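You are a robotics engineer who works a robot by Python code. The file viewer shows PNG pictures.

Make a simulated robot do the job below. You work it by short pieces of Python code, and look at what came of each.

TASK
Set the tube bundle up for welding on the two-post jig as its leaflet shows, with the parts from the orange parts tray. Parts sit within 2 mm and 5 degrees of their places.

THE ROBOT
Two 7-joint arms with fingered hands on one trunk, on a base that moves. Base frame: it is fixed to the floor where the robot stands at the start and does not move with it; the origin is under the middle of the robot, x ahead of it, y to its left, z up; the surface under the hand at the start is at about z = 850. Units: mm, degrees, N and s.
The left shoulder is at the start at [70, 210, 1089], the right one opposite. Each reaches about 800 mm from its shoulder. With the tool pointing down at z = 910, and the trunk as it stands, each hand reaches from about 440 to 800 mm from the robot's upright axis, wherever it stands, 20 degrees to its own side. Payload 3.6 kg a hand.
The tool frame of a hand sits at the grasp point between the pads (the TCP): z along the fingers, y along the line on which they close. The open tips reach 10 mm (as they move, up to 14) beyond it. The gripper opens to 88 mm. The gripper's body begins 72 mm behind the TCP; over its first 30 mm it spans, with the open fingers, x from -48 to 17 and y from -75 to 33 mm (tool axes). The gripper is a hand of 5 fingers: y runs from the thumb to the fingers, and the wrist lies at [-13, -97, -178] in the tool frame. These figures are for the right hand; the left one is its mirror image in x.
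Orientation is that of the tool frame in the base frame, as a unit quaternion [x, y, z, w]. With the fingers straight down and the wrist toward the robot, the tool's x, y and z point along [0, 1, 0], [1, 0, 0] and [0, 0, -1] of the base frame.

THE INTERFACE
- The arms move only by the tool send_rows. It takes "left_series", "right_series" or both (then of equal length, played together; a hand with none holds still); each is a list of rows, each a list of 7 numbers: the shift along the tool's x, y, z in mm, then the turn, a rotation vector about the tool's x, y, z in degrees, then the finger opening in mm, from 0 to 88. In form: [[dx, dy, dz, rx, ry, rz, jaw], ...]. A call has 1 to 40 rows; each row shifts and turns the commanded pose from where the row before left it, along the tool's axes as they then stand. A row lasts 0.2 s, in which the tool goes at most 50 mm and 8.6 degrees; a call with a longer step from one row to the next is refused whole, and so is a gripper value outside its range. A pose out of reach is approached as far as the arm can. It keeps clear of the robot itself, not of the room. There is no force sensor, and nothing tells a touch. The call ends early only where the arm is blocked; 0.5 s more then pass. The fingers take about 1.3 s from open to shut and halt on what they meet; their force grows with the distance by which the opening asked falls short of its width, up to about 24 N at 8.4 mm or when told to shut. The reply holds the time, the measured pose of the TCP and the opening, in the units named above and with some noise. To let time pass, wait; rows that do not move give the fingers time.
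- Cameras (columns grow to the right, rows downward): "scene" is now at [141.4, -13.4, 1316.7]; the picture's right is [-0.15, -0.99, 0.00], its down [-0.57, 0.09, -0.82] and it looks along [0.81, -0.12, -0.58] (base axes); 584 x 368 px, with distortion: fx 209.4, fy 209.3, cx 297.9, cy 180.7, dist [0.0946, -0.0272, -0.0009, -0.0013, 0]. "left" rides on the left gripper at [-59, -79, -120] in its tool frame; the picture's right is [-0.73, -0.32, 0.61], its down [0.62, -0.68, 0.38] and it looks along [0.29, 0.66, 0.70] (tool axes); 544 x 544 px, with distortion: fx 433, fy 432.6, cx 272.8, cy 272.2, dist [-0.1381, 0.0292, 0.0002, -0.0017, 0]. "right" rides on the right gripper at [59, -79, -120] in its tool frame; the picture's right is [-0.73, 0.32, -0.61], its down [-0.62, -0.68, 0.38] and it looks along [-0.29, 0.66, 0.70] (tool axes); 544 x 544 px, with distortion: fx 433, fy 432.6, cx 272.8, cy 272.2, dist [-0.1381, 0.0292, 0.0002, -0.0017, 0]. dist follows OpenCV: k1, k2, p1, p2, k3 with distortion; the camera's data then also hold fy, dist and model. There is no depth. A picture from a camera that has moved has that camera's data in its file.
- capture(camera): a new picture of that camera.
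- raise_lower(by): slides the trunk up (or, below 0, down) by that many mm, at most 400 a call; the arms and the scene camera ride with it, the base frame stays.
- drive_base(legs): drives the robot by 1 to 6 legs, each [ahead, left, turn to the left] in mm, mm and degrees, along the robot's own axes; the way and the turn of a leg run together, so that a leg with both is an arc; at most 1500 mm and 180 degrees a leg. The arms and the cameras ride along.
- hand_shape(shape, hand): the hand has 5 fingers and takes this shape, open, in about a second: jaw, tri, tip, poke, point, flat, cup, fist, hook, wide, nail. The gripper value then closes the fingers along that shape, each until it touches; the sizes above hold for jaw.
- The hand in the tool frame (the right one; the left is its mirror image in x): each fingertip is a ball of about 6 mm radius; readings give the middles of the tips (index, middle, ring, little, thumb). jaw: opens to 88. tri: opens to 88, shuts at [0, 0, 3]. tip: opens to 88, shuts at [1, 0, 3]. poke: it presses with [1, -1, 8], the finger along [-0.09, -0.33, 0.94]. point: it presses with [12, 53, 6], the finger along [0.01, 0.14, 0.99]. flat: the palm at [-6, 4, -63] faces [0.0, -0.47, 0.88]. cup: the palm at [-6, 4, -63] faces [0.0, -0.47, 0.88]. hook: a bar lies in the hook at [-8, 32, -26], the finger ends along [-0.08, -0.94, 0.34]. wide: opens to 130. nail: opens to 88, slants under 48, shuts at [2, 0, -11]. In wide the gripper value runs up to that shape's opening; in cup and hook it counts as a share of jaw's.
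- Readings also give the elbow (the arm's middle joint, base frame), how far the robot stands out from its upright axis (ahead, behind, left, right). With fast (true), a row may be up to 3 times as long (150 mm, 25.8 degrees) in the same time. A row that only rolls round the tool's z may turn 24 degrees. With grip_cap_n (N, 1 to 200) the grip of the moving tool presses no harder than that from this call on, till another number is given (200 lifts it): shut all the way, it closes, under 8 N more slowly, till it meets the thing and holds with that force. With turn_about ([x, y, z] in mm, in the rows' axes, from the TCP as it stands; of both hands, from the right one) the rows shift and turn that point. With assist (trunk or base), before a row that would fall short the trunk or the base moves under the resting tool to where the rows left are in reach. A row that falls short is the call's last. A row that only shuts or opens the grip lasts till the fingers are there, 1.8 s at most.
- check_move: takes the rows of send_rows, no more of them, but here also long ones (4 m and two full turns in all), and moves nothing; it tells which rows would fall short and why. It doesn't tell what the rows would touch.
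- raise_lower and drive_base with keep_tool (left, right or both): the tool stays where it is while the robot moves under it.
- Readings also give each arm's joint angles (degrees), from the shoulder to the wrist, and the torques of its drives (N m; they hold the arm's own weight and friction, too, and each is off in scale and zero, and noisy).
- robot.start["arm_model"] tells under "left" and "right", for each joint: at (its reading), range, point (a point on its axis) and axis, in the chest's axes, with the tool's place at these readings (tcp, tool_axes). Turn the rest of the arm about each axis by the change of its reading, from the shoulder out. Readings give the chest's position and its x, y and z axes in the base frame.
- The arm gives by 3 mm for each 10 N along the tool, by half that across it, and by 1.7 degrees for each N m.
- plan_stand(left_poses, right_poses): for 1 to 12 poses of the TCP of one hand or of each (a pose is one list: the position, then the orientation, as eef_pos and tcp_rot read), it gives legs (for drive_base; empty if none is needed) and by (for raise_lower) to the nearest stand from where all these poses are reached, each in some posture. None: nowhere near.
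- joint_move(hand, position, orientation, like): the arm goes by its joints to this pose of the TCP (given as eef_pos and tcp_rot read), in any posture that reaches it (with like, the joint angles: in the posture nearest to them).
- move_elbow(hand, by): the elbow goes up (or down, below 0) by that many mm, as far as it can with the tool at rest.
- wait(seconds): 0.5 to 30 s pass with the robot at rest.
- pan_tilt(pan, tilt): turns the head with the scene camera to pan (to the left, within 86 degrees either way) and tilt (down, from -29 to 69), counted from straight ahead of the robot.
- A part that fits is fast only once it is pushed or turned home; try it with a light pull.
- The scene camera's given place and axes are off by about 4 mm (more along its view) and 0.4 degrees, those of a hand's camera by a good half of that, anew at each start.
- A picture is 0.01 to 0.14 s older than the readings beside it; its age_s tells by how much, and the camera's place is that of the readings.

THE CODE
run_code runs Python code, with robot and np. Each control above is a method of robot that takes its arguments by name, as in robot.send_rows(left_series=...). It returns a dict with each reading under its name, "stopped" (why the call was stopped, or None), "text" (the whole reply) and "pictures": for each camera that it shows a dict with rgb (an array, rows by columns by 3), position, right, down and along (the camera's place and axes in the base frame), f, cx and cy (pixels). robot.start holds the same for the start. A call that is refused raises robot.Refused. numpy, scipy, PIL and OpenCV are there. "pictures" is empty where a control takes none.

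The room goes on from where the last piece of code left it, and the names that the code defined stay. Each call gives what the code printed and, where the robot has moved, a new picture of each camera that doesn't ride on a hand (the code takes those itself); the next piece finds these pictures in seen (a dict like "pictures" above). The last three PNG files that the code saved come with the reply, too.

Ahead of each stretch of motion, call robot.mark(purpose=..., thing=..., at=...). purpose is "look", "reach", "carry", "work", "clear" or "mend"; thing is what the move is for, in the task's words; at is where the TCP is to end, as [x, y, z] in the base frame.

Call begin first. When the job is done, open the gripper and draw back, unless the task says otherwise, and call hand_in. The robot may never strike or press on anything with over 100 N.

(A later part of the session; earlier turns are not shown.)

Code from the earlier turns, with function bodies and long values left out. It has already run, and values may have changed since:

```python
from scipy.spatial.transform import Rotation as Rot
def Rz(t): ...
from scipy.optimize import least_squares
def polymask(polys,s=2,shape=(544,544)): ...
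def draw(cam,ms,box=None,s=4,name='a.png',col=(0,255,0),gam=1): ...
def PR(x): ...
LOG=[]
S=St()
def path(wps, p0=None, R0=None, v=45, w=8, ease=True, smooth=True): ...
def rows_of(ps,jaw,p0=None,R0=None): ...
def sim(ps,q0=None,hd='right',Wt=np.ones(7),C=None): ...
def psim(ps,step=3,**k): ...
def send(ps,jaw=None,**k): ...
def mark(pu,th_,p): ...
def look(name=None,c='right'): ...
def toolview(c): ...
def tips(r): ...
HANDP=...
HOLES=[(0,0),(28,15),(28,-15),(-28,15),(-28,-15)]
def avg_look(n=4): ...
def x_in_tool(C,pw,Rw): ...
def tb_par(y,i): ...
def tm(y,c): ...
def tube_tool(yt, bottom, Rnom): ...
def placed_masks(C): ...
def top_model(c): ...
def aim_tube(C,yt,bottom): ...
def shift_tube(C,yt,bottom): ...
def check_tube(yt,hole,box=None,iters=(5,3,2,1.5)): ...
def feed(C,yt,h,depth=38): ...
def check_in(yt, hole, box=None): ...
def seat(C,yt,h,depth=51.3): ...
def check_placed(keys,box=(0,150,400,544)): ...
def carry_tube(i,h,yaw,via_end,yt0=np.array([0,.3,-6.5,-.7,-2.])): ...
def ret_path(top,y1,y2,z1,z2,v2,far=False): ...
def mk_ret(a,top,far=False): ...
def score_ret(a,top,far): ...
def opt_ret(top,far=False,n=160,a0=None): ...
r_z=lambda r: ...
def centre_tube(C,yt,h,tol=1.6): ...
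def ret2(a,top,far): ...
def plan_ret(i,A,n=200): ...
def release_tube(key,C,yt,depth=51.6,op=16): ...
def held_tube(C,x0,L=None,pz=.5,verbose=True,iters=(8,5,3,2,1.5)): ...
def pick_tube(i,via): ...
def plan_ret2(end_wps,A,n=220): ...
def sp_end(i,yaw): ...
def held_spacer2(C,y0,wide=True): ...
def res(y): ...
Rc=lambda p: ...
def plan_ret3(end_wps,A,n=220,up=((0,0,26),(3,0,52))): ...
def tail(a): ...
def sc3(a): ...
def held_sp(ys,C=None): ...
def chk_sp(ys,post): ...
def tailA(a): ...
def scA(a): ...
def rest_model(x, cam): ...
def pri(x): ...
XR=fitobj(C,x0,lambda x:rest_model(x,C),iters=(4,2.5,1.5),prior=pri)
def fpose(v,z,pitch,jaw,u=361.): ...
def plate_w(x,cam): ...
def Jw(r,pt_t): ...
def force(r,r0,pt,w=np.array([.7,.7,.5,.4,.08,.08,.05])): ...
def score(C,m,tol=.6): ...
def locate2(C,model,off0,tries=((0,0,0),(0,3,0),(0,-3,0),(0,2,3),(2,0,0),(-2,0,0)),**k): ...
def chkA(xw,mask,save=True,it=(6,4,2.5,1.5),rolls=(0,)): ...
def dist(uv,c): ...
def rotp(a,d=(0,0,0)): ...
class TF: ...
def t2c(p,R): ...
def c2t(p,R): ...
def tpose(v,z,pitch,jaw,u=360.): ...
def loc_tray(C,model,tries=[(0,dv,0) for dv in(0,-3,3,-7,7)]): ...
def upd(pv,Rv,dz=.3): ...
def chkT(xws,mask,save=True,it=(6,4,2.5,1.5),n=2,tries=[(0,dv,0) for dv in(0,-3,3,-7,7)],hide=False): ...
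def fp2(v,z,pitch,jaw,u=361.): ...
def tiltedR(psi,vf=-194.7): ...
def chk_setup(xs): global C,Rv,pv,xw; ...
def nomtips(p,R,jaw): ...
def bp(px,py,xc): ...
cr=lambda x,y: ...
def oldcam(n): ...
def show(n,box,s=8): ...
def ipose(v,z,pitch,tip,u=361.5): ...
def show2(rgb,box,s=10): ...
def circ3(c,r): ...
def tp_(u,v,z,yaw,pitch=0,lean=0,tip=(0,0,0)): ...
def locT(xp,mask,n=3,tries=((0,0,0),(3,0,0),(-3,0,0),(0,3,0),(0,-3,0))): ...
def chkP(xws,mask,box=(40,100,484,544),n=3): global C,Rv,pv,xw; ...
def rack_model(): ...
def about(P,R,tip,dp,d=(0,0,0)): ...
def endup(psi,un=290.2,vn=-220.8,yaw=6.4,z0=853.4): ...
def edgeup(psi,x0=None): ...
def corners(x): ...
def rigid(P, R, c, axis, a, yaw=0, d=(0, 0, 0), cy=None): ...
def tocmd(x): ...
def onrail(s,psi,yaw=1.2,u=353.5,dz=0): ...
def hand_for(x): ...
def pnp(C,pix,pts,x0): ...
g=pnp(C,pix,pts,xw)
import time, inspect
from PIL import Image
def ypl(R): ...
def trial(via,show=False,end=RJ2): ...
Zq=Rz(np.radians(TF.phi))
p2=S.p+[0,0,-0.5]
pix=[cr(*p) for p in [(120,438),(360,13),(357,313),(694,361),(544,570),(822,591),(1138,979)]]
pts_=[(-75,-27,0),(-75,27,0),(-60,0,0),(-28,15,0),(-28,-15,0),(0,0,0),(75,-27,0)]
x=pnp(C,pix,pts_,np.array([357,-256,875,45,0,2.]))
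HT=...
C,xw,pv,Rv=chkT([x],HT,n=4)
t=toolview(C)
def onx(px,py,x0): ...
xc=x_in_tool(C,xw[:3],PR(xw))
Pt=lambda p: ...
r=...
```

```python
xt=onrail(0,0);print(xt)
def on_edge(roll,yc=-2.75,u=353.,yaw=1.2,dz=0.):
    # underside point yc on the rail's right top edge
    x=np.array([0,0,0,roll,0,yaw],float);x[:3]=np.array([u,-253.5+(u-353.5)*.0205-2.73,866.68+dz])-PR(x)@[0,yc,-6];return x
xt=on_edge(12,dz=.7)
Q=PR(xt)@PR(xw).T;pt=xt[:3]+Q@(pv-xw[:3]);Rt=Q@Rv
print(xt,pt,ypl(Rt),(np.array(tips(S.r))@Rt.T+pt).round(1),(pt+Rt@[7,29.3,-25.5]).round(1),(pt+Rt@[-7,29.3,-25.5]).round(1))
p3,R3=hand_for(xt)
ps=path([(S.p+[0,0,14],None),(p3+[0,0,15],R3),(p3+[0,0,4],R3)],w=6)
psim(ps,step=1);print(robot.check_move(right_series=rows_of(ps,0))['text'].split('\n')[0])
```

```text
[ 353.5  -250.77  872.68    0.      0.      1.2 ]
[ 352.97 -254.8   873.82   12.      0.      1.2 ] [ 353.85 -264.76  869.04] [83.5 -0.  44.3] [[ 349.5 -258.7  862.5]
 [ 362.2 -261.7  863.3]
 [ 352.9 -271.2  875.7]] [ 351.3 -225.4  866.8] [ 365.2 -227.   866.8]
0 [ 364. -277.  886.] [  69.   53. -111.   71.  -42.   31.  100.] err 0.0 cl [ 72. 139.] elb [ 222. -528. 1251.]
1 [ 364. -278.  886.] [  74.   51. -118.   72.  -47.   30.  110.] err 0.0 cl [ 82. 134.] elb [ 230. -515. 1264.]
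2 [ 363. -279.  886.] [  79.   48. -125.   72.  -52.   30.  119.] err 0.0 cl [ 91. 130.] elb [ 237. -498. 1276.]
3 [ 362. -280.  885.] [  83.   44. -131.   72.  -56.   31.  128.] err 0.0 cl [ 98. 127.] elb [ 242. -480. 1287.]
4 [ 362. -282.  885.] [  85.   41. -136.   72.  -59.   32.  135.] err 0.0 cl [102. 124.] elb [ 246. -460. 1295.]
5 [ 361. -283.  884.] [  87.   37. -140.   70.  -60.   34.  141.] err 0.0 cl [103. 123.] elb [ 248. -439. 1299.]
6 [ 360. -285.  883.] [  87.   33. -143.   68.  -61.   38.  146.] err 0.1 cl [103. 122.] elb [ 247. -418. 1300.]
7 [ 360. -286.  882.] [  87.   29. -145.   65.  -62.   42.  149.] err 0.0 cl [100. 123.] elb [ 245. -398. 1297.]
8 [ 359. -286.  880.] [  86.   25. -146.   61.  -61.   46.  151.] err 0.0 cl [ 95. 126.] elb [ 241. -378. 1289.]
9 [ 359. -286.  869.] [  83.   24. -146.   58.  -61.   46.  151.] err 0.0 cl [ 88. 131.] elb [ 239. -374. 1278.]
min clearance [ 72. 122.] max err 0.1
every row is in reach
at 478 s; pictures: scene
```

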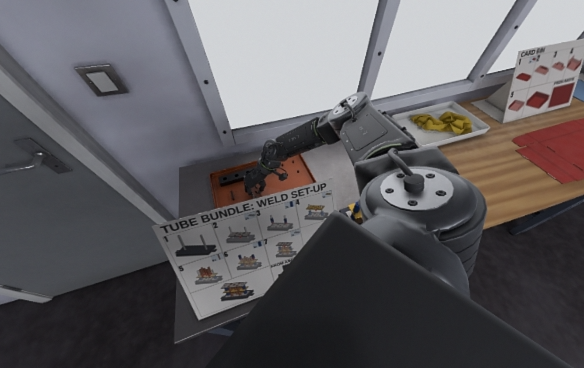

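```python
x_prev=xw.copy();xc_prev=x_in_tool(C,xw[:3],PR(xw))
def heldguess(xc):
    # plate pose in the tray frame for the present command
    R=Rz(np.radians(-TF.phi))@S.R;p=TF.pt+Rz(np.radians(-TF.phi))@(S.p-TF.pc)
    Rw=R@PR(xc);f=least_squares(lambda a:Rot.from_matrix(PR(np.r_[0,0,0,a])@Rw.T).as_rotvec(),[30,0,0.]).x
    return np.r_[p+R@xc[:3],f]
p0=S.p.copy()
ps=[(p0+[0,-dv,dz],S.R) for dv,dz in ((.5,2.5),(1,5),(1.5,8),(1.5,12),(1.5,16))]
mark('mend','steel plate',ps[-1][0])
r=send(ps,0,grip_cap_n=14)
time.sleep(.3)
xg=heldguess(xc_prev)
def rolls(xg,ds,c=(0,-11,-3)):
    out=[]
    for d in ds:
        x=xg.copy();x[3]+=d;x[:3]=xg[:3]+PR(xg)@c-PR(x)@c;out.append(x)
    return out
C,xw,pv,Rv=chkT(rolls(xg,(0,5,10,15,22,30)),HT,n=2);print(pv-S.p,corners(xw),tips(r))
```

```text
t 479.6 stop None tcp [ 362.36 -278.98  887.5 ] d [-1.52 -0.45 -0.24] dR [ 0.1  0.  -0. ] open 13.9
 q [68.4, 54.9, -109.8, 72.5, -41.4, 31.2, 98.8] elb [ 219.58 -537.48 1251.4 ] cl [ 71. 136.] chest [-225.84 -289.81 1334.5 ] tq [15.6, 2.33, 4.1, 0.84, 0.48, 0.14, 0.0]
["right joints allow a turn about the tool's z of: [30.0, -60.0]"]
locate n 52 med 0.06 d [-0.16  1.22 -1.77 -0.05 -0.04  0.02] | tcp [ 357.5  -257.15  887.71] off [-6.37 21.38 -0.03] [ 0.13  0.19 -2.3 ]
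plate (42, array([ 356.44, -255.98,  899.55,   73.22,   -8.97,   12.87]))
tips world [[350.2, -248.5, 885.8], [368.3, -248.7, 886.1], [360.9, -266.5, 887.0]]
tips in plate [[-6.7, -10.2, -11.6], [11.1, -12.7, -9.5], [1.5, -15.4, 7.0]]
[-6.37 21.38 -0.03] [[286.1, -267.5, 863.3], [433.7, -247.2, 880.8], [278.0, -253.3, 914.9], [425.6, -232.9, 932.4]] [[7.0, 8.9, 1.9], [-11.1, 8.1, 1.6], [-3.1, -9.5, 0.7]]
at 480 s; pictures: scene, a.png
```

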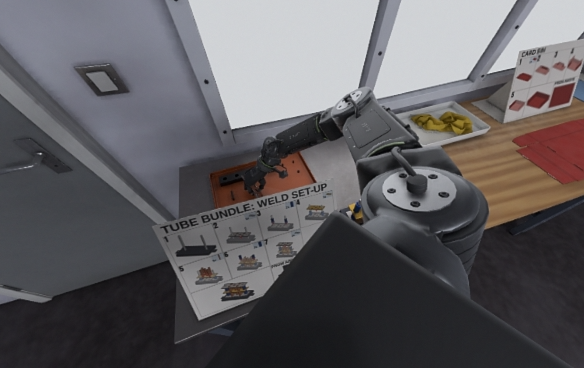

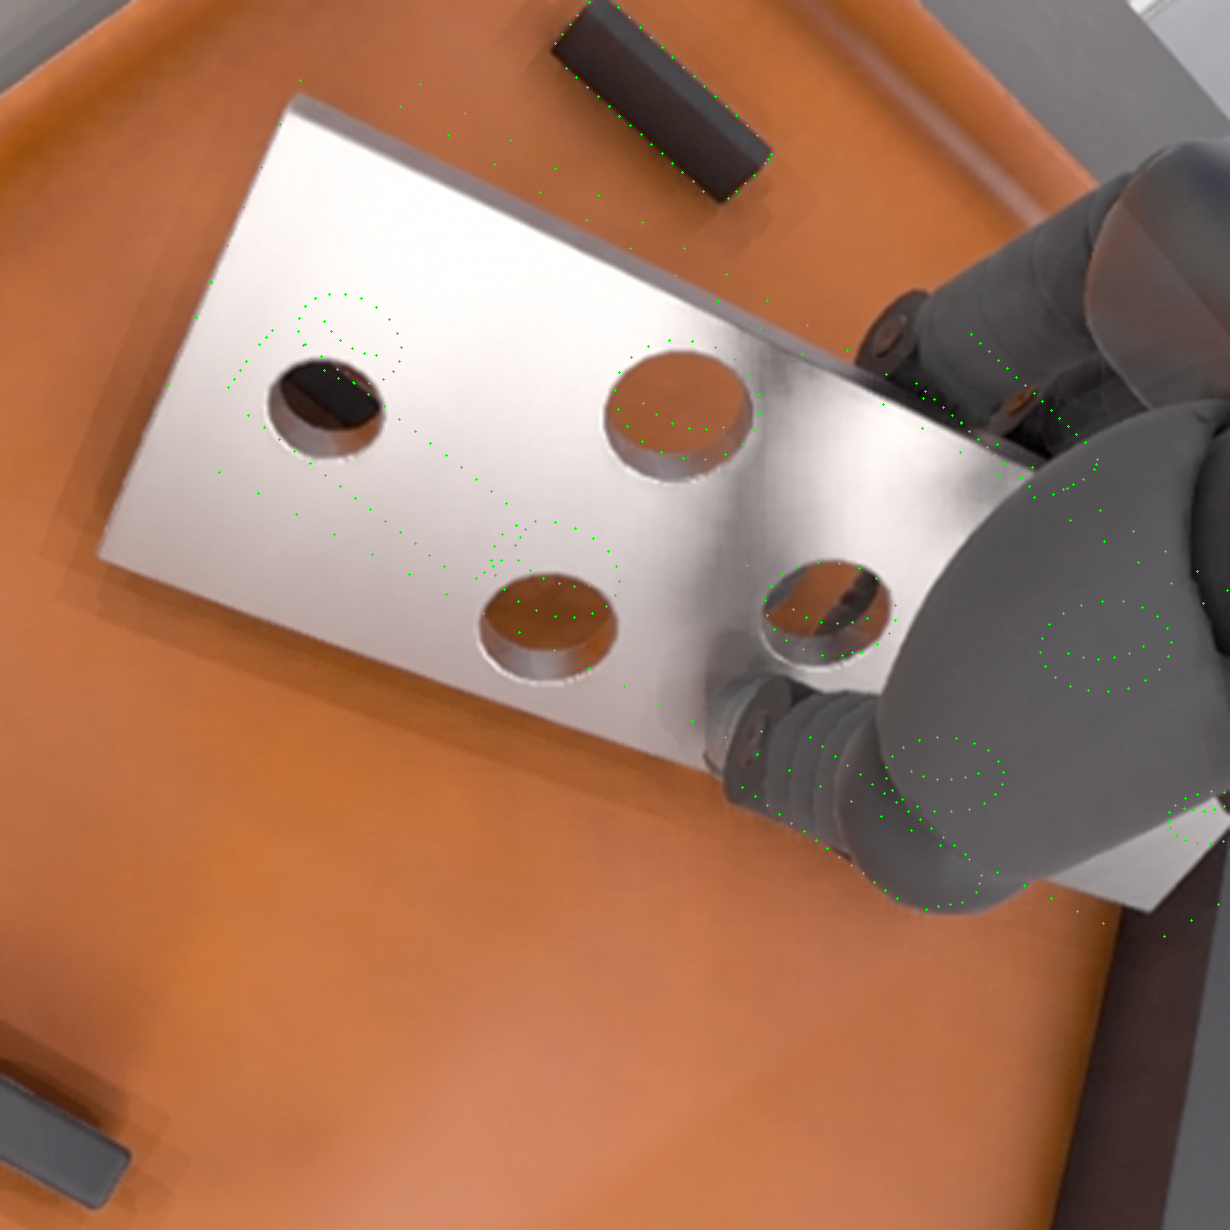

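```python
pix=[cr(*p) for p in [(98,555),(289,108),(326,409),(678,415),(548,628),(826,613),(1151,911)]]
x=pnp(C,pix,pts_,xw);print(x, np.abs(C.proj(x[:3]+np.array(pts_)@PR(x).T)-np.array(pix)).max().round(1))
C,xw,pv,Rv=chkT([x],HT,n=3);print(pv-S.p,corners(xw))
for p in [(0,27,0),(0,27,-6),(0,-27,0),(0,-27,-6),(0,0,-3)]:print(p,Pt(p))
```

```text
[ 357.74 -254.15  896.17   57.61   -6.22   19.23] 0.5
locate n 52 med 0.06 d [-0.18  1.23 -1.76 -0.05 -0.04  0.02] | tcp [ 357.5  -257.15  887.7 ] off [-6.37 21.38 -0.04] [ 0.13  0.19 -2.3 ]
plate (147, array([ 357.61, -254.45,  896.51,   57.5 ,   -5.96,   19.2 ]))
tips world [[350.2, -248.5, 885.8], [368.3, -248.7, 886.1], [360.9, -266.5, 887.0]]
tips in plate [[-6.3, -4.4, -12.1], [11.0, -8.4, -8.2], [-1.1, -14.7, 5.5]]
[-6.37 21.38 -0.04] [[290.8, -284.0, 864.0], [434.1, -241.7, 877.1], [278.8, -257.3, 909.5], [422.1, -215.0, 922.6]]
(0, 27, 0) [  5.5  16.1 -31.5]
(0, 27, -6) [  6.5  21.1 -28.3]
(0, -27, 0) [ -5.8 -10.8  13.9]
(0, -27, -6) [-4.8 -5.8 17.1]
(0, 0, -3) [ 0.3  5.2 -7.2]
at 480 s; pictures: a.png
```

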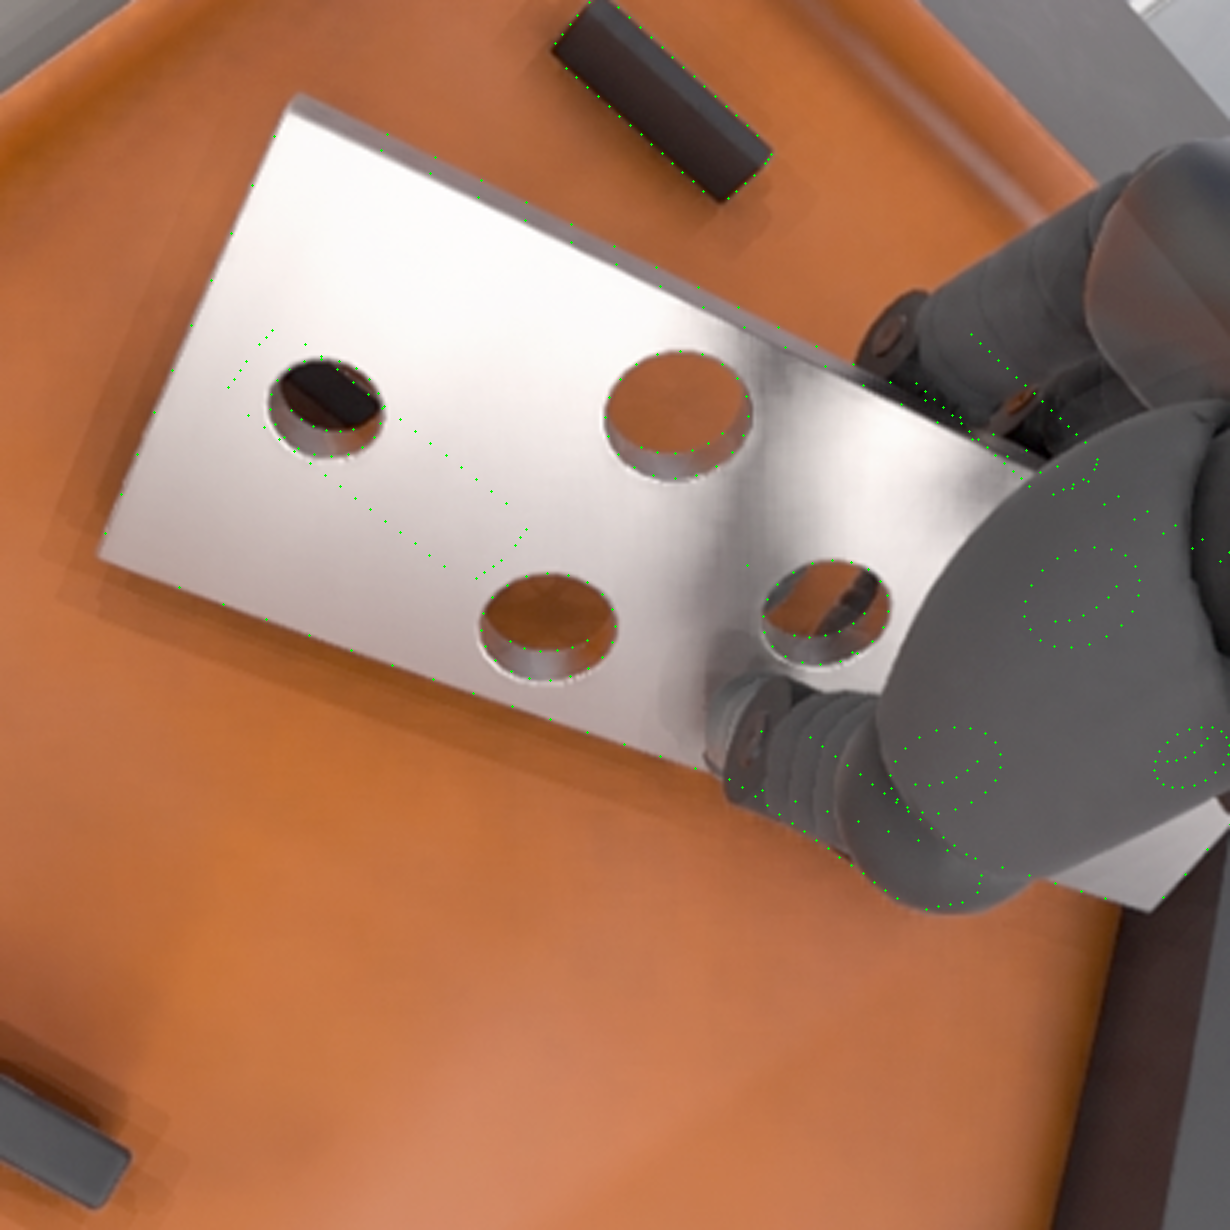

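```python
def on_edge(roll,yaw=1.2,dv=0.,u=353.,dz=0.):
    # level on the rail (centre dv left of the rail's middle), then rolled about the rail's right top edge
    ax=np.array([np.cos(np.radians(1.2)),np.sin(np.radians(1.2)),0]);vc=-253.5+(u-353.5)*.0205
    e=np.array([u,vc-2.73,866.68]);Q=Rot.from_rotvec(ax*np.radians(roll)).as_matrix()
    p=e+Q@np.array([0,2.73+dv,6.])+[0,0,dz];Rw=Q@Rz(np.radians(yaw))
    f=least_squares(lambda a:Rot.from_matrix(PR(np.r_[0,0,0,a])@Rw.T).as_rotvec(),[roll,0,yaw]).x
    return np.r_[p,f]
def plan(xt,show=True):
    Q=PR(xt)@PR(xw).T;pt=xt[:3]+Q@(pv-xw[:3]);Rt=Q@Rv
    print(xt,'tcp',pt,ypl(Rt),'tips',(np.array(tips(S.r))@Rt.T+pt).round(1).tolist(),'PIP',(pt+Rt@[7,29.3,-25.5]).round(1),(pt+Rt@[-10,29.3,-25.5]).round(1))
    p3,R3=hand_for(xt)
    ps=path([(p3+[0,0,16],R3),(p3+[0,0,5],R3)],w=6)
    o=sim(ps);print('  q',o[-1][0].round(),'err',max(x[1] for x in o).round(1),robot.check_move(right_series=rows_of(ps,0))['text'].split('\n')[0][:160]);return ps
for ro,ya in [(12,1.2),(12,8),(12,14),(8,8),(8,14)]:
    _=plan(on_edge(ro,ya,dz=.7))
```

```text
[ 353.03 -254.82  873.82   12.      0.      1.2 ] tcp [ 351.56 -262.86  869.57] [77.2 -6.9 45.5] tips [[346.8, -256.8, 861.1], [364.1, -261.1, 864.1], [352.2, -270.4, 876.2]] PIP [ 353.7 -223.6  865.7] [ 370.2 -227.4  867.8]
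  q [  86.   24. -147.   65.  -74.   44.  171.] err 3.6 every row is in reach
[ 353.03 -254.82  873.82   11.92   -1.42    8.  ] tcp [ 352.61 -262.97  869.54] [83.8 -8.3 45.2] tips [[347.4, -257.4, 861.0], [365.0, -259.7, 864.3], [354.0, -270.3, 876.2]] PIP [ 350.3 -223.8  865.7] [ 367.  -225.6  868.2]
  q [  87.   25. -147.   69.  -80.   42.  171.] err 0.1 every row is in reach
[ 353.03 -254.82  873.82   11.7    -2.66   14.  ] tcp [ 353.54 -262.96  869.54] [89.7 -9.6 45.1] tips [[347.9, -258.0, 860.8], [365.6, -258.4, 864.6], [355.5, -270.2, 876.2]] PIP [ 347.3 -224.2  865.6] [ 364.1 -224.3  868.5]
  q [  87.   26. -146.   72.  -86.   41.  171.] err 0.1 every row is in reach
[ 353.02 -254.37  873.7     7.94   -0.95    8.  ] tcp [ 352.61 -262.8   870.  ] [84.4 -8.8 49.2] tips [[347.4, -257.9, 861.0], [365.0, -259.9, 864.6], [354.0, -269.7, 877.1]] PIP [ 350.3 -223.9  863.5] [ 367.  -225.6  866.1]
  q [  86.   22. -147.   66.  -80.   46.  171.] err 0.0 every row is in reach
[ 353.02 -254.37  873.7     7.8    -1.77   14.  ] tcp [ 353.53 -262.79  870.  ] [90.3 -9.6 49.2] tips [[347.9, -258.4, 861.0], [365.7, -258.6, 864.8], [355.5, -269.5, 877.2]] PIP [ 347.3 -224.4  863.4] [ 364.1 -224.3  866.2]
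  q [  86.   23. -147.   69.  -85.   45.  170.] err 0.1 every row is in reach
at 480 s; pictures: scene
```

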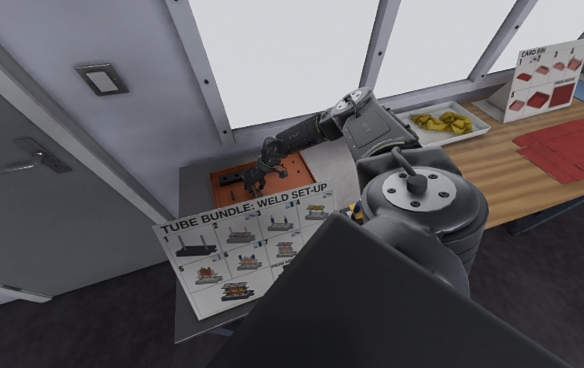

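```python
print('tray corner',C.onz(np.array([[395/2,75/2]]),853.4))
xt=on_edge(12,14,u=350,dz=.7);p3,R3=hand_for(xt)
ps=path([(p3+[0,0,13],R3)],w=5)
Zq=Rz(np.radians(-TF.phi));xin=Rv.T@(xw[:3]-pv);Rin=Rv.T@PR(xw)
g=np.array([[a,b,-6] for a in np.linspace(-75,75,76) for b in np.linspace(-27,27,55)])
for p,R in ps:
    pt=pv+Zq@(p-S.p);Rt=Zq@R@S.R.T@Zq.T@Rv;P=(xin+g@Rin.T)@Rt.T+pt
    m=(np.abs(P[:,1]+253.5)<6)&(P[:,0]>287)&(P[:,0]<416)
    print(P[m,2].min().round(1),P[:,2].min().round(1),end=' | ')
rest=path([(p3,R3),(p3+[0,0,-1],R3),(p3+[0,45,-1],R3),(p3+[0,45,20],R3)],*ps[-1],smooth=False)
print(robot.check_move(right_series=rows_of(ps+rest,0))['text'].split('\n')[0][:200]);psim(ps+rest)
```

```text
Traceback (most recent call last):
  File "code319", line 1, in <module>
    print('tray corner',C.onz(np.array([[395/2,75/2]]),853.4))
                        ~~~~~^^^^^^^^^^^^^^^^^^^^^^^^^^^^^^^^
TypeError: Cam.onz() missing 1 required positional argument: 'z'
at 480 s; pictures: none, as the robot has not moved
```

```python
print('tray near floor edge',C.onz(*cr(30,170),853.4),C.onz(*cr(250,20),853.4))
xt=on_edge(12,14,u=350,dz=.7);p3,R3=hand_for(xt)
ps=path([(p3+[0,0,13],R3)],w=5)
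Zq=Rz(np.radians(-TF.phi));xin=Rv.T@(xw[:3]-pv);Rin=Rv.T@PR(xw)
g=np.array([[a,b,-6] for a in np.linspace(-75,75,76) for b in np.linspace(-27,27,55)])
for p,R in ps:
    pt=pv+Zq@(p-S.p);Rt=Zq@R@S.R.T@Zq.T@Rv;P=(xin+g@Rin.T)@Rt.T+pt
    m=(np.abs(P[:,1]+253.5)<6)&(P[:,0]>287)&(P[:,0]<416)
    print(P[m,2].min().round(1),P[:,2].min().round(1),end=' | ')
rest=path([(p3,R3),(p3+[0,0,-1],R3),(p3+[0,45,-1],R3),(p3+[0,45,20],R3)],*ps[-1],smooth=False)
print(robot.check_move(right_series=rows_of(ps+rest,0))['text'].split('\n')[0][:200]);psim(ps+rest)
```

```text
tray near floor edge [ 252.09 -250.31  853.4 ] [ 253.58 -207.62  853.4 ]
872.0 864.3 | 872.5 864.8 | 873.2 865.5 | 874.0 866.2 | 874.6 867.0 | 875.4 867.8 | 876.5 868.7 | 877.7 869.7 | 878.5 870.7 | 879.3 871.7 | 879.5 872.0 | every row is in reach
0 [ 364. -279.  887.] [  71.   54. -113.   73.  -44.   30.  103.] err 0.0 cl [ 76. 136.] elb [ 225. -529. 1257.]
3 [ 361. -281.  886.] [  86.   45. -135.   78.  -61.   24.  131.] err 0.0 cl [ 96. 121.] elb [ 244. -485. 1297.]
6 [ 359. -283.  884.] [  91.   35. -146.   78.  -78.   28.  158.] err 0.0 cl [ 94. 111.] elb [ 250. -431. 1315.]
9 [ 357. -284.  883.] [  89.   27. -146.   75.  -87.   40.  172.] err 0.0 cl [ 82. 105.] elb [ 247. -390. 1306.]
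12 [ 357. -240.  876.] [  85.   20. -143.   65.  -83.   45.  169.] err 0.0 cl [ 73. 106.] elb [ 236. -353. 1286.]
13 [ 357. -240.  890.] [  87.   21. -143.   68.  -83.   45.  170.] err 0.0 cl [ 78. 102.] elb [ 239. -356. 1298.]
min clearance [ 73. 102.] max err 0.9
at 480 s; pictures: scene
```

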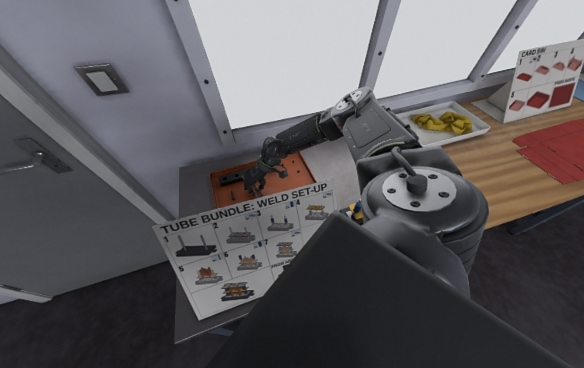

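```python
xt=on_edge(14,16,u=350.5,dz=.7);p3,R3=hand_for(xt)
mark('mend','steel plate',p3)
ps=path([(p3+[0,0,12],R3)],w=5)
r=send(ps,0,grip_cap_n=14)
time.sleep(.3)
xg=xt.copy();xg[2]+=12
C=look('c.png')
C,xw,pv,Rv=chkT(rolls(xg,(0,-4,4,8)),HT,n=2);print(pv-S.p,corners(xw),tips(r))
```

```text
t 483.2 stop None tcp [ 358.45 -284.98  882.2 ] d [ 0.49 -0.29  0.86] dR [-0.1 -0.2 -0. ] open 12.7
 q [78.6, 36.9, -123.8, 76.3, -105.2, 52.0, 170.9] elb [ 238.99 -436.2  1271.4 ] cl [72. 99.] chest [-225.8  -288.67 1338.  ] tq [17.12, 0.51, 3.2, 0.12, -0.23, 0.18, 0.06]
["right joints allow a turn about the tool's z of: [0.0, -50.0]"]
locate n 42 med 0.12 d [ 2.24 -0.28 -1.58  0.02 -0.11 -0.06] | tcp [ 351.56 -262.34  882.76] off [-6.4  22.35  1.42] [-0.11  0.03 -2.29]
plate (87, array([ 348.66, -255.37,  888.29,   23.01,   -1.81,   14.58]))
tips world [[346.9, -257.8, 874.0], [358.4, -256.3, 877.0], [351.0, -269.0, 888.3]]
tips in plate [[-2.7, -7.3, -12.4], [8.9, -7.6, -9.4], [-1.1, -12.6, 5.4]]
[-6.4  22.35  1.42] [[282.0, -295.5, 869.9], [427.4, -258.7, 874.5], [269.2, -247.4, 891.0], [414.5, -210.6, 895.6]] [[6.0, 8.8, 2.5], [-5.9, 9.0, 1.0], [-0.2, -8.6, 0.5]]
at 483 s; pictures: scene, c.png, a.png
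```

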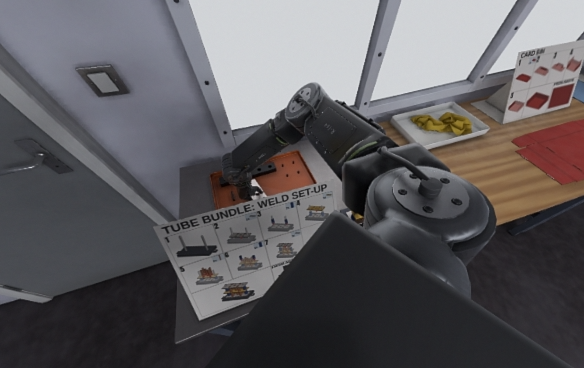

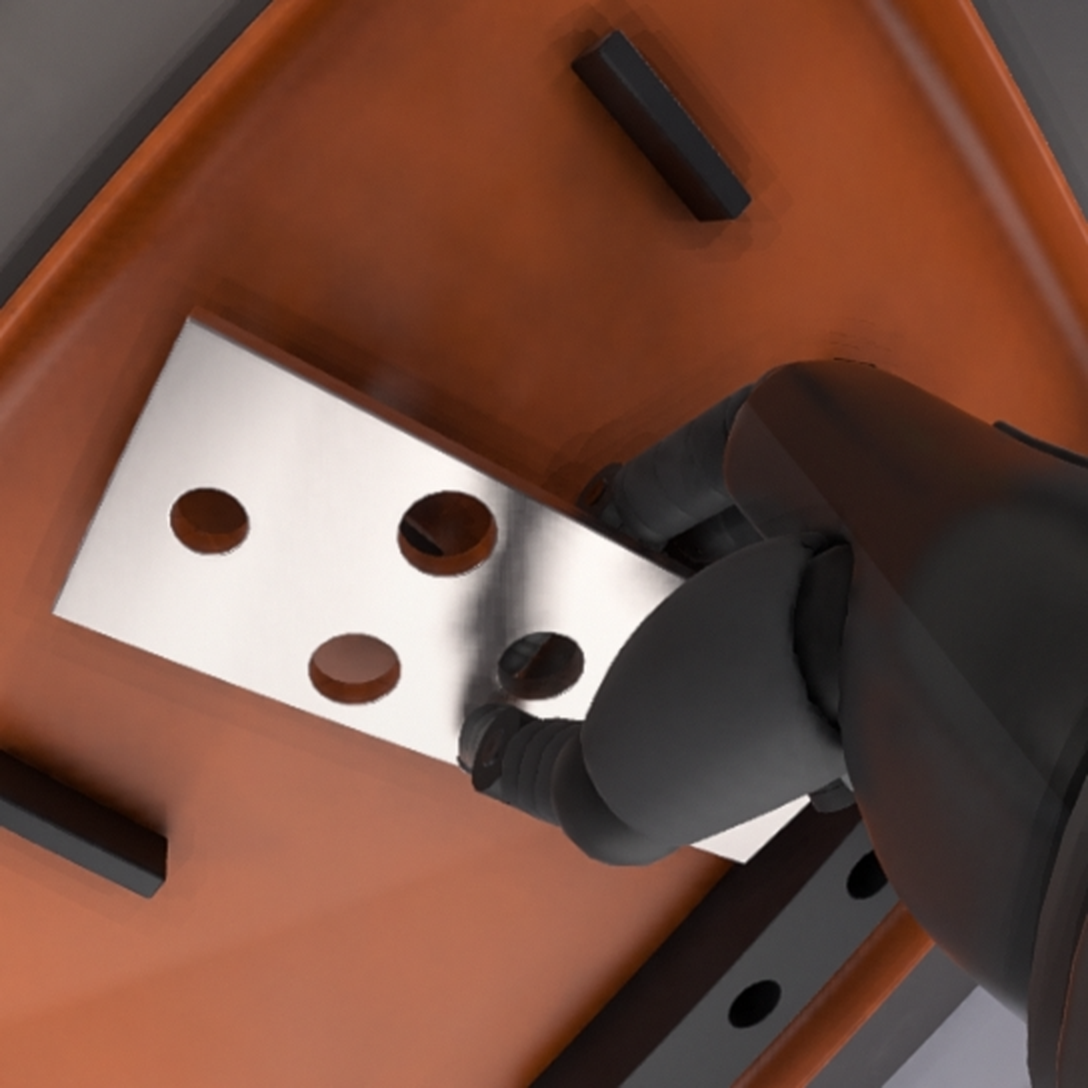

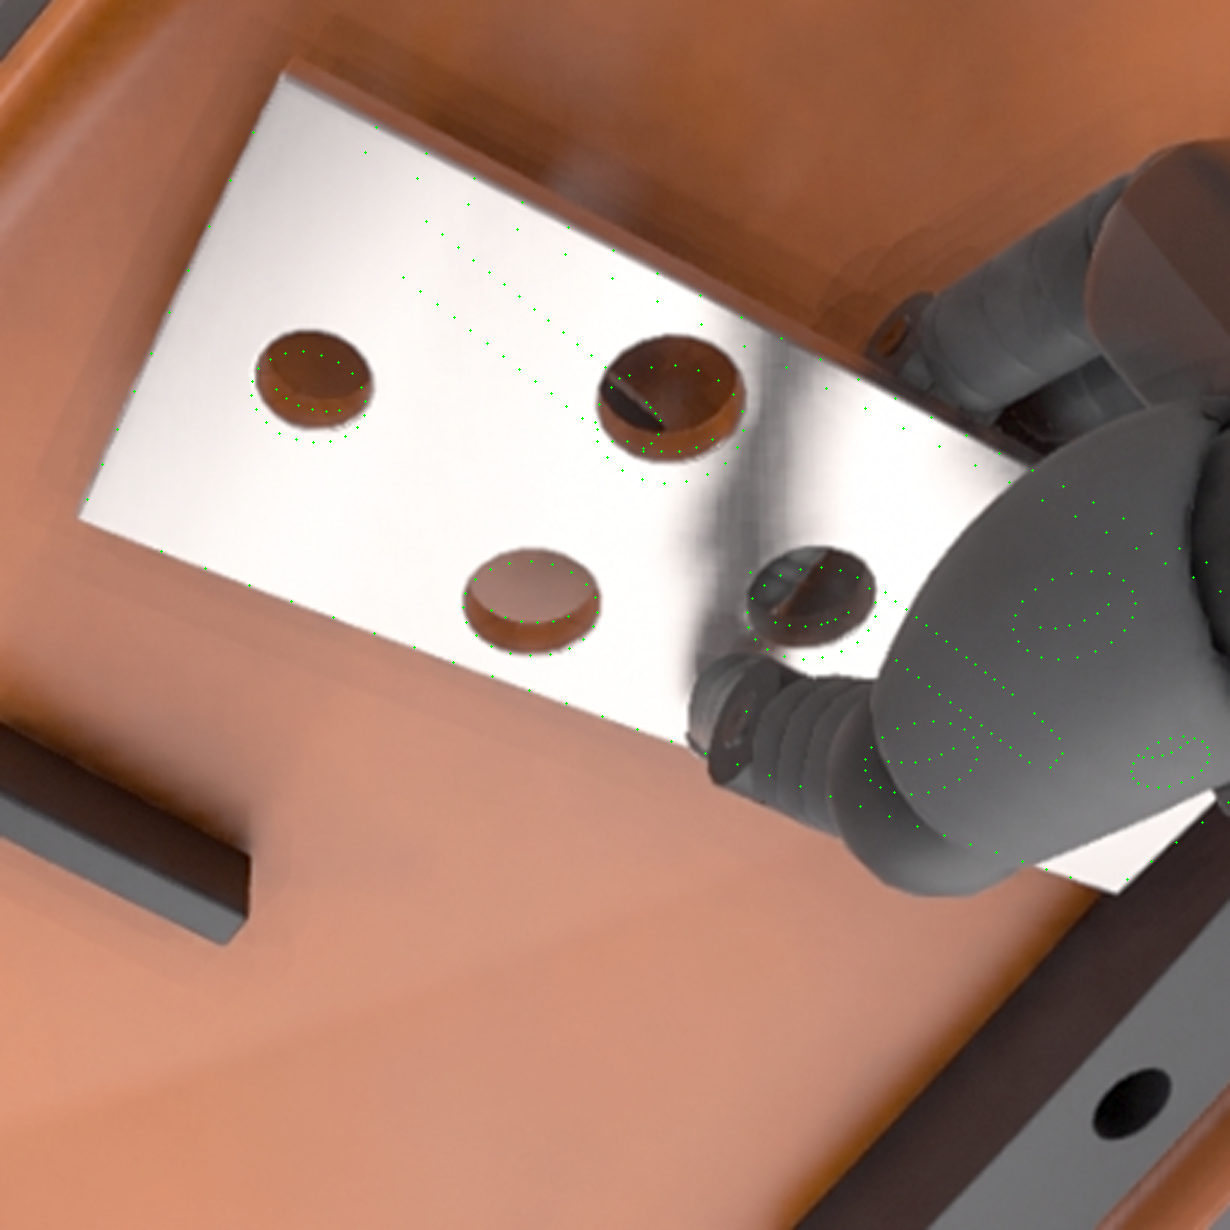

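```python
pix=[cr(*p) for p in [(78,517),(284,73),(314,380),(671,399),(532,602),(811,597),(1118,894)]]
x=pnp(C,pix,pts_,xw);print(x, np.abs(C.proj(x[:3]+np.array(pts_)@PR(x).T)-np.array(pix)).max().round(1))
C,xw,pv,Rv=chkT([x],HT,n=3,it=(2.5,1.5,1.5));print(pv-S.p,corners(xw))
def railinfo(x):
    # clearance of the underside over the rail's right edge at both rests' outer ends, and centre offset after levelling
    Rw=PR(x);n=Rw[:,2];b=x[:3]-6*n;out=[]
    for u in(289,328.5,374,413.5):
        e=np.array([u,-253.5+(u-353.5)*.0205-2.73,866.68]);out.append((b-e)@n)
    u=x[0];e=np.array([u,-253.5+(u-353.5)*.0205-2.73,866.68]);ax=np.array([np.cos(np.radians(1.2)),np.sin(np.radians(1.2)),0]);s=np.cross(n,ax);s/=np.linalg.norm(s)
    print('gap',np.round(out,1),'centre left of rail middle',round((b-e)@s-2.73,2),'roll',round(np.degrees(np.arcsin(s[2])),1))
railinfo(xw)
```

```text
[ 348.39 -254.08  886.25   16.47   -2.     14.43] 0.4
locate n 42 med 0.12 d [ 2.06 -0.33 -1.56  0.01 -0.09  0.02] | tcp [ 351.44 -262.41  882.69] off [-6.53 22.27  1.34] [-0.06  0.01 -2.36]
plate (131, array([ 348.06, -254.06,  886.68,   16.76,   -1.76,   14.3 ]))
tips world [[346.8, -257.8, 873.9], [358.3, -256.4, 876.9], [350.8, -269.0, 888.2]]
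tips in plate [[-2.5, -6.9, -11.2], [9.1, -7.4, -8.2], [-0.9, -14.1, 5.8]]
[-6.53 22.27  1.34] [[281.6, -295.6, 870.9], [427.1, -259.2, 875.4], [268.6, -245.5, 886.5], [414.0, -209.1, 891.0]]
gap [14.6 13.2 11.6 10.1] centre left of rail middle 5.21 roll 16.7
at 483 s; pictures: a.png
```

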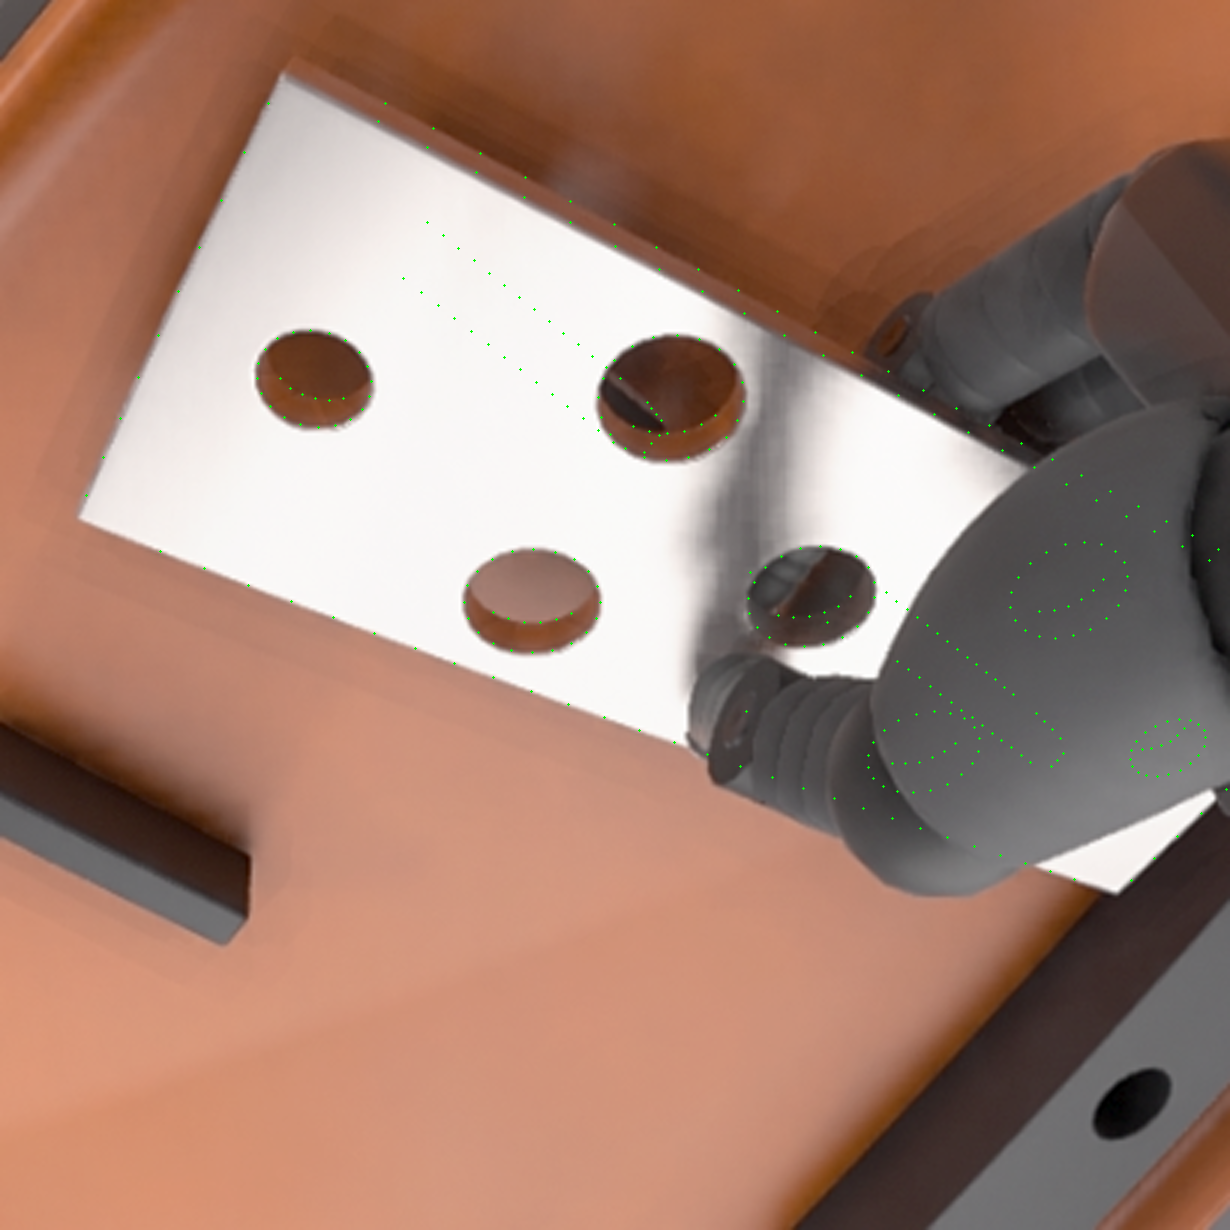

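```python
xt=on_edge(13,15,u=350,dz=1.8);_=plan(xt);p3,R3=hand_for(xt)
ps=path([(p3,R3)],v=4,w=1.5)
tx=robot.check_move(right_series=rows_of(ps,0))['text'].split('\n')[0];print(len(ps),tx);assert tx.startswith('every')
mark('mend','steel plate',p3)
r=send(ps,0,grip_cap_n=14)
time.sleep(.3)
C,xw,pv,Rv=chkT(rolls(xt,(0,-2,2,4)),HT,n=3);print(pv-S.p,corners(xw),tips(r));railinfo(xw)
```

```text
[ 350.03 -254.99  874.94   12.62   -3.1    15.  ] tcp [ 353.62 -263.55  871.63] [ 92.5 -12.3  47.1] tips [[349.3, -259.6, 862.4], [360.7, -257.8, 865.8], [352.8, -269.8, 877.5]] PIP [ 346.  -225.2  866.1] [ 362.6 -224.5  869.7]
  q [  75.   35. -121.   73. -110.   56.  172.] err 0.0 every row is in reach
5 every row is in reach
t 484.8 stop None tcp [ 359.13 -284.64  871.3 ] d [-1.06  1.1   1.01] dR [ 0.2  0.1 -0. ] open 13.2
 q [73.1, 36.3, -116.4, 74.1, -112.4, 58.0, 171.4] elb [ 236.31 -436.42 1249.7 ] cl [59. 98.] chest [-226.32 -290.06 1335.  ] tq [14.7, 1.1, 2.68, 0.74, -0.1, 0.21, 0.07]
["right joints allow a turn about the tool's z of: [0.0, -50.0]"]
locate n 40 med 0.19 d [ 1.21  0.54 -0.94 -0.05 -0.22 -0.11] | tcp [ 353.71 -262.01  871.03] off [-6.48 23.73  0.74] [ 0.05  0.31 -2.48]
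plate (140, array([ 349.93, -253.42,  874.57,   12.27,   -3.34,   14.73]))
tips world [[348.2, -257.8, 861.7], [360.8, -256.3, 865.1], [352.9, -268.3, 876.9]]
tips in plate [[-3.5, -6.4, -11.6], [9.2, -7.5, -8.6], [-0.7, -14.3, 5.5]]
[-6.48 23.73  0.74] [[284.3, -296.2, 858.6], [429.4, -259.0, 867.3], [270.5, -245.2, 870.1], [415.6, -208.0, 878.8]] [[7.1, 8.9, 2.2], [-5.9, 9.0, 1.0], [-0.2, -8.6, 0.5]]
gap [0.7 0.9 1.2 1.5] centre left of rail middle 1.82 roll 12.7
at 485 s; pictures: scene, a.png
```

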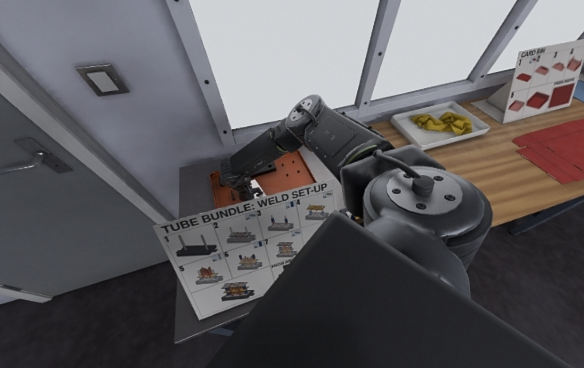

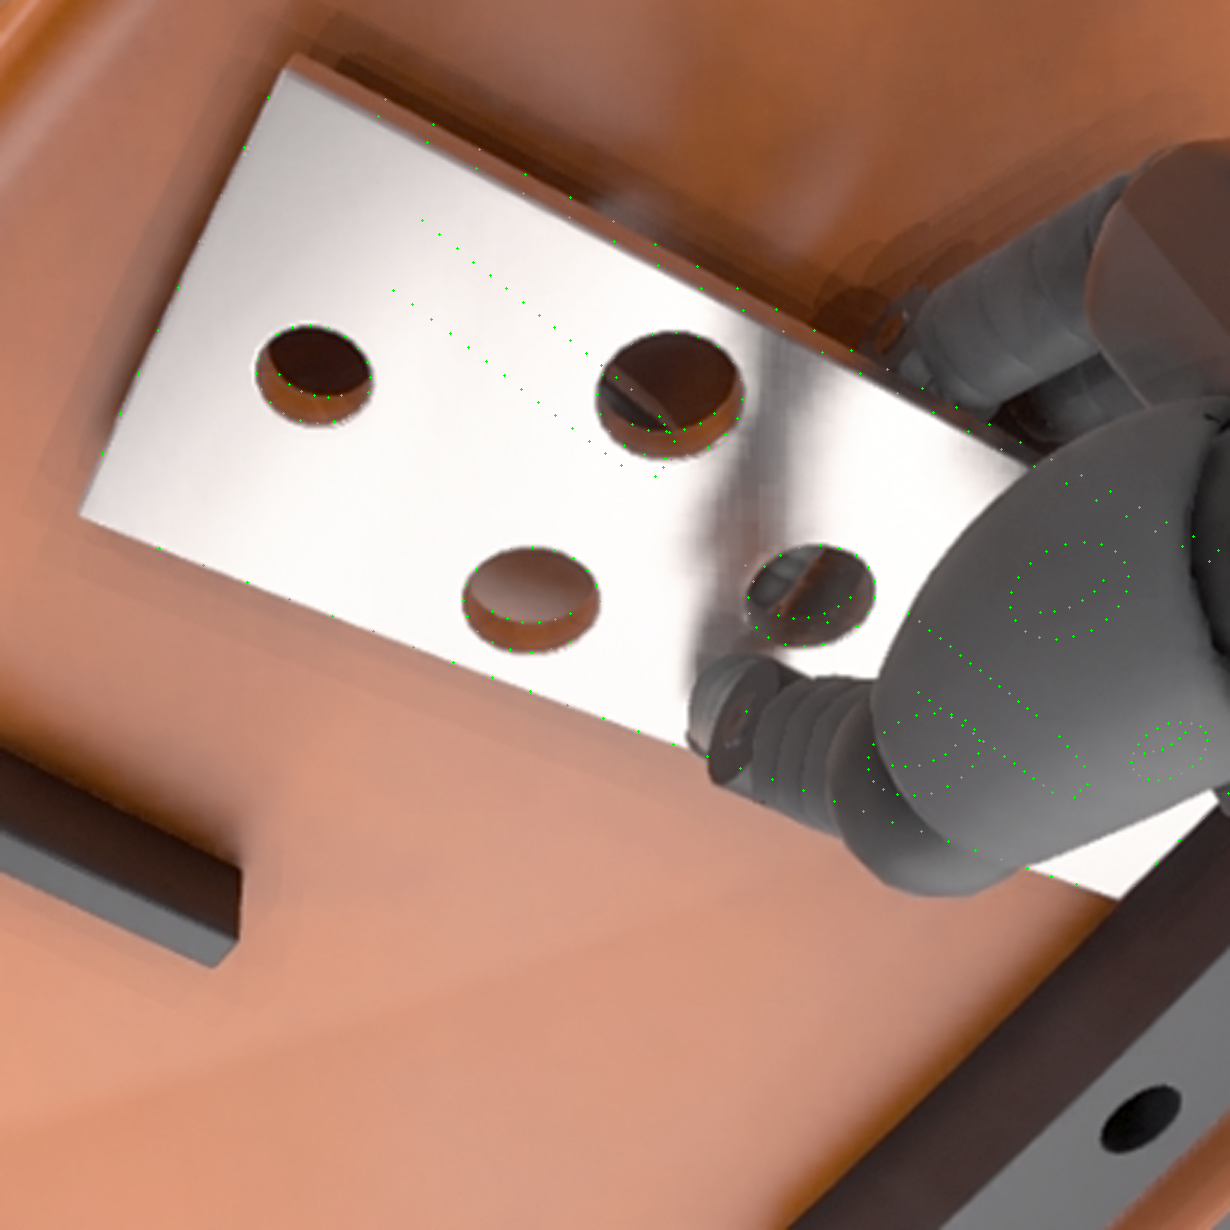

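```python
p3=S.p+np.array([0,-2.0,-1.1])
mark('mend','steel plate',p3)
r=send(path([(p3,S.R)],v=1.3,ease=False),0,grip_cap_n=14)
time.sleep(.3)
xg=xw+[0,-2,-1,0,0,0]
C,xw,pv,Rv=chkT([xg,xw],HT,n=3,save=False);print(pv-S.p,corners(xw),tips(r));railinfo(xw)
```

```text
t 485.4 stop None tcp [ 359.22 -284.84  871.1 ] d [-0.97  2.9   1.91] dR [ 0.3  0.1 -0.2] open 13.2
 q [73.0, 36.4, -116.4, 74.1, -112.5, 57.8, 171.4] elb [ 236.33 -437.48 1249.5 ] cl [58. 98.] chest [-226.7  -289.74 1335.  ] tq [13.01, 1.75, 2.04, 0.6, -0.07, 0.4, 0.01]
["right joints allow a turn about the tool's z of: [0.0, -50.0]"]
locate n 44 med 0.11 d [ 1.77  0.57 -3.46  0.06 -0.09  0.03] | tcp [ 352.81 -263.15  872.26] off [-7.38 24.59  3.07] [ 0.4   0.27 -2.44]
plate (137, array([ 349.  , -254.6 ,  875.92,   12.58,   -3.49,   14.84]))
tips world [[347.4, -258.9, 863.0], [359.9, -257.4, 866.4], [352.0, -269.5, 878.1]]
tips in plate [[-3.4, -6.4, -11.6], [9.2, -7.5, -8.6], [-0.6, -14.3, 5.5]]
[-7.38 24.59  3.07] [[283.5, -297.4, 859.7], [428.4, -260.0, 868.7], [269.6, -246.5, 871.4], [414.6, -209.1, 880.5]] [[7.1, 8.9, 2.2], [-5.9, 9.0, 1.0], [-0.2, -8.6, 0.5]]
gap [2.2 2.5 2.8 3.1] centre left of rail middle 1.03 roll 13.1
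at 485 s; pictures: scene
```

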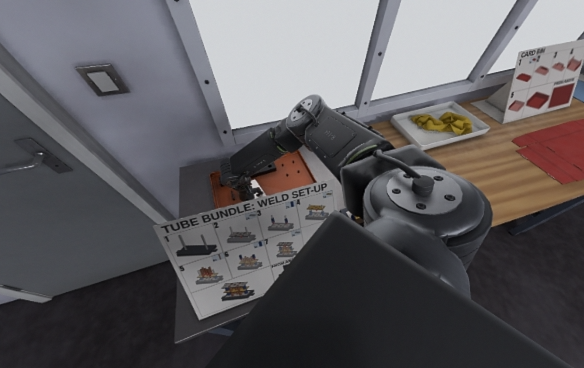

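```python
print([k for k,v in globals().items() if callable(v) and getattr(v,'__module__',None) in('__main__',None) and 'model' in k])
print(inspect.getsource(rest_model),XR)
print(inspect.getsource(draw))
C=avg_look(8);C.mask=polymask([HT]);pv,Rv=loc_tray(C,lambda c:rest_model(XR,c))
_=draw(C,[rest_model(XR,C)],(0,0,544,544),2,'a.png',gam=.6)
_=draw(C,[rest_model(XR,C)],(70,190,340,370),5,'b.png',gam=.45)
force(LOG[-1][2],LOG[-3][2],S.p)
```

```text
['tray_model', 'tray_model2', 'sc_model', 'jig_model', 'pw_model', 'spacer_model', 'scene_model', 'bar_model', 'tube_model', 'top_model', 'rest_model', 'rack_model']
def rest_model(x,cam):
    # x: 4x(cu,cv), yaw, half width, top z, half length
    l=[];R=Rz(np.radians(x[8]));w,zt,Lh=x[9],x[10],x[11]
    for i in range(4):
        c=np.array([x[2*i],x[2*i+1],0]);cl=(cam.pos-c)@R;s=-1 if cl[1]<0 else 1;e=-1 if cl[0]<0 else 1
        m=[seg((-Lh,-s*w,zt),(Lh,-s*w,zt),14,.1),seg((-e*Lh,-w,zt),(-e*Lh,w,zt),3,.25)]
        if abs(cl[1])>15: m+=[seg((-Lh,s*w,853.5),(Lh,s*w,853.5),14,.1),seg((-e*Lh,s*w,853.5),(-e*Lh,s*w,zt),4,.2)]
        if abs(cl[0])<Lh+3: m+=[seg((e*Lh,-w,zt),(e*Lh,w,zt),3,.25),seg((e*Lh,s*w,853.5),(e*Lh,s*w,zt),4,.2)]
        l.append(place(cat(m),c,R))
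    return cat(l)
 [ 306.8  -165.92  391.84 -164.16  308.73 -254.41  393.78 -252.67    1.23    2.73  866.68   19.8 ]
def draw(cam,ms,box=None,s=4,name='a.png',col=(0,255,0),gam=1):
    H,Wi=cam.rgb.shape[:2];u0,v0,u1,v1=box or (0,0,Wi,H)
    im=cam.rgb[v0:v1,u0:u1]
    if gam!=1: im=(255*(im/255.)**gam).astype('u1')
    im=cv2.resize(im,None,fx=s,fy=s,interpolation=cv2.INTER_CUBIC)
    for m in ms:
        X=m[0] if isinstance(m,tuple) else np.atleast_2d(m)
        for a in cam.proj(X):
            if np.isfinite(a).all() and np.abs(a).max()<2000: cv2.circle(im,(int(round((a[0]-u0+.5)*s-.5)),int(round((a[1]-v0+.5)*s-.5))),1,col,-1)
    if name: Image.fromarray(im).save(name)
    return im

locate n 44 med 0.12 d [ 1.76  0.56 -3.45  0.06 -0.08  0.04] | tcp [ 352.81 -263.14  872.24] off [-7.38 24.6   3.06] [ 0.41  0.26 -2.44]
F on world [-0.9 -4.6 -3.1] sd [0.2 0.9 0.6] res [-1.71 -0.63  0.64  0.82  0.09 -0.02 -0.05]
at 485 s; pictures: a.png, b.png
```

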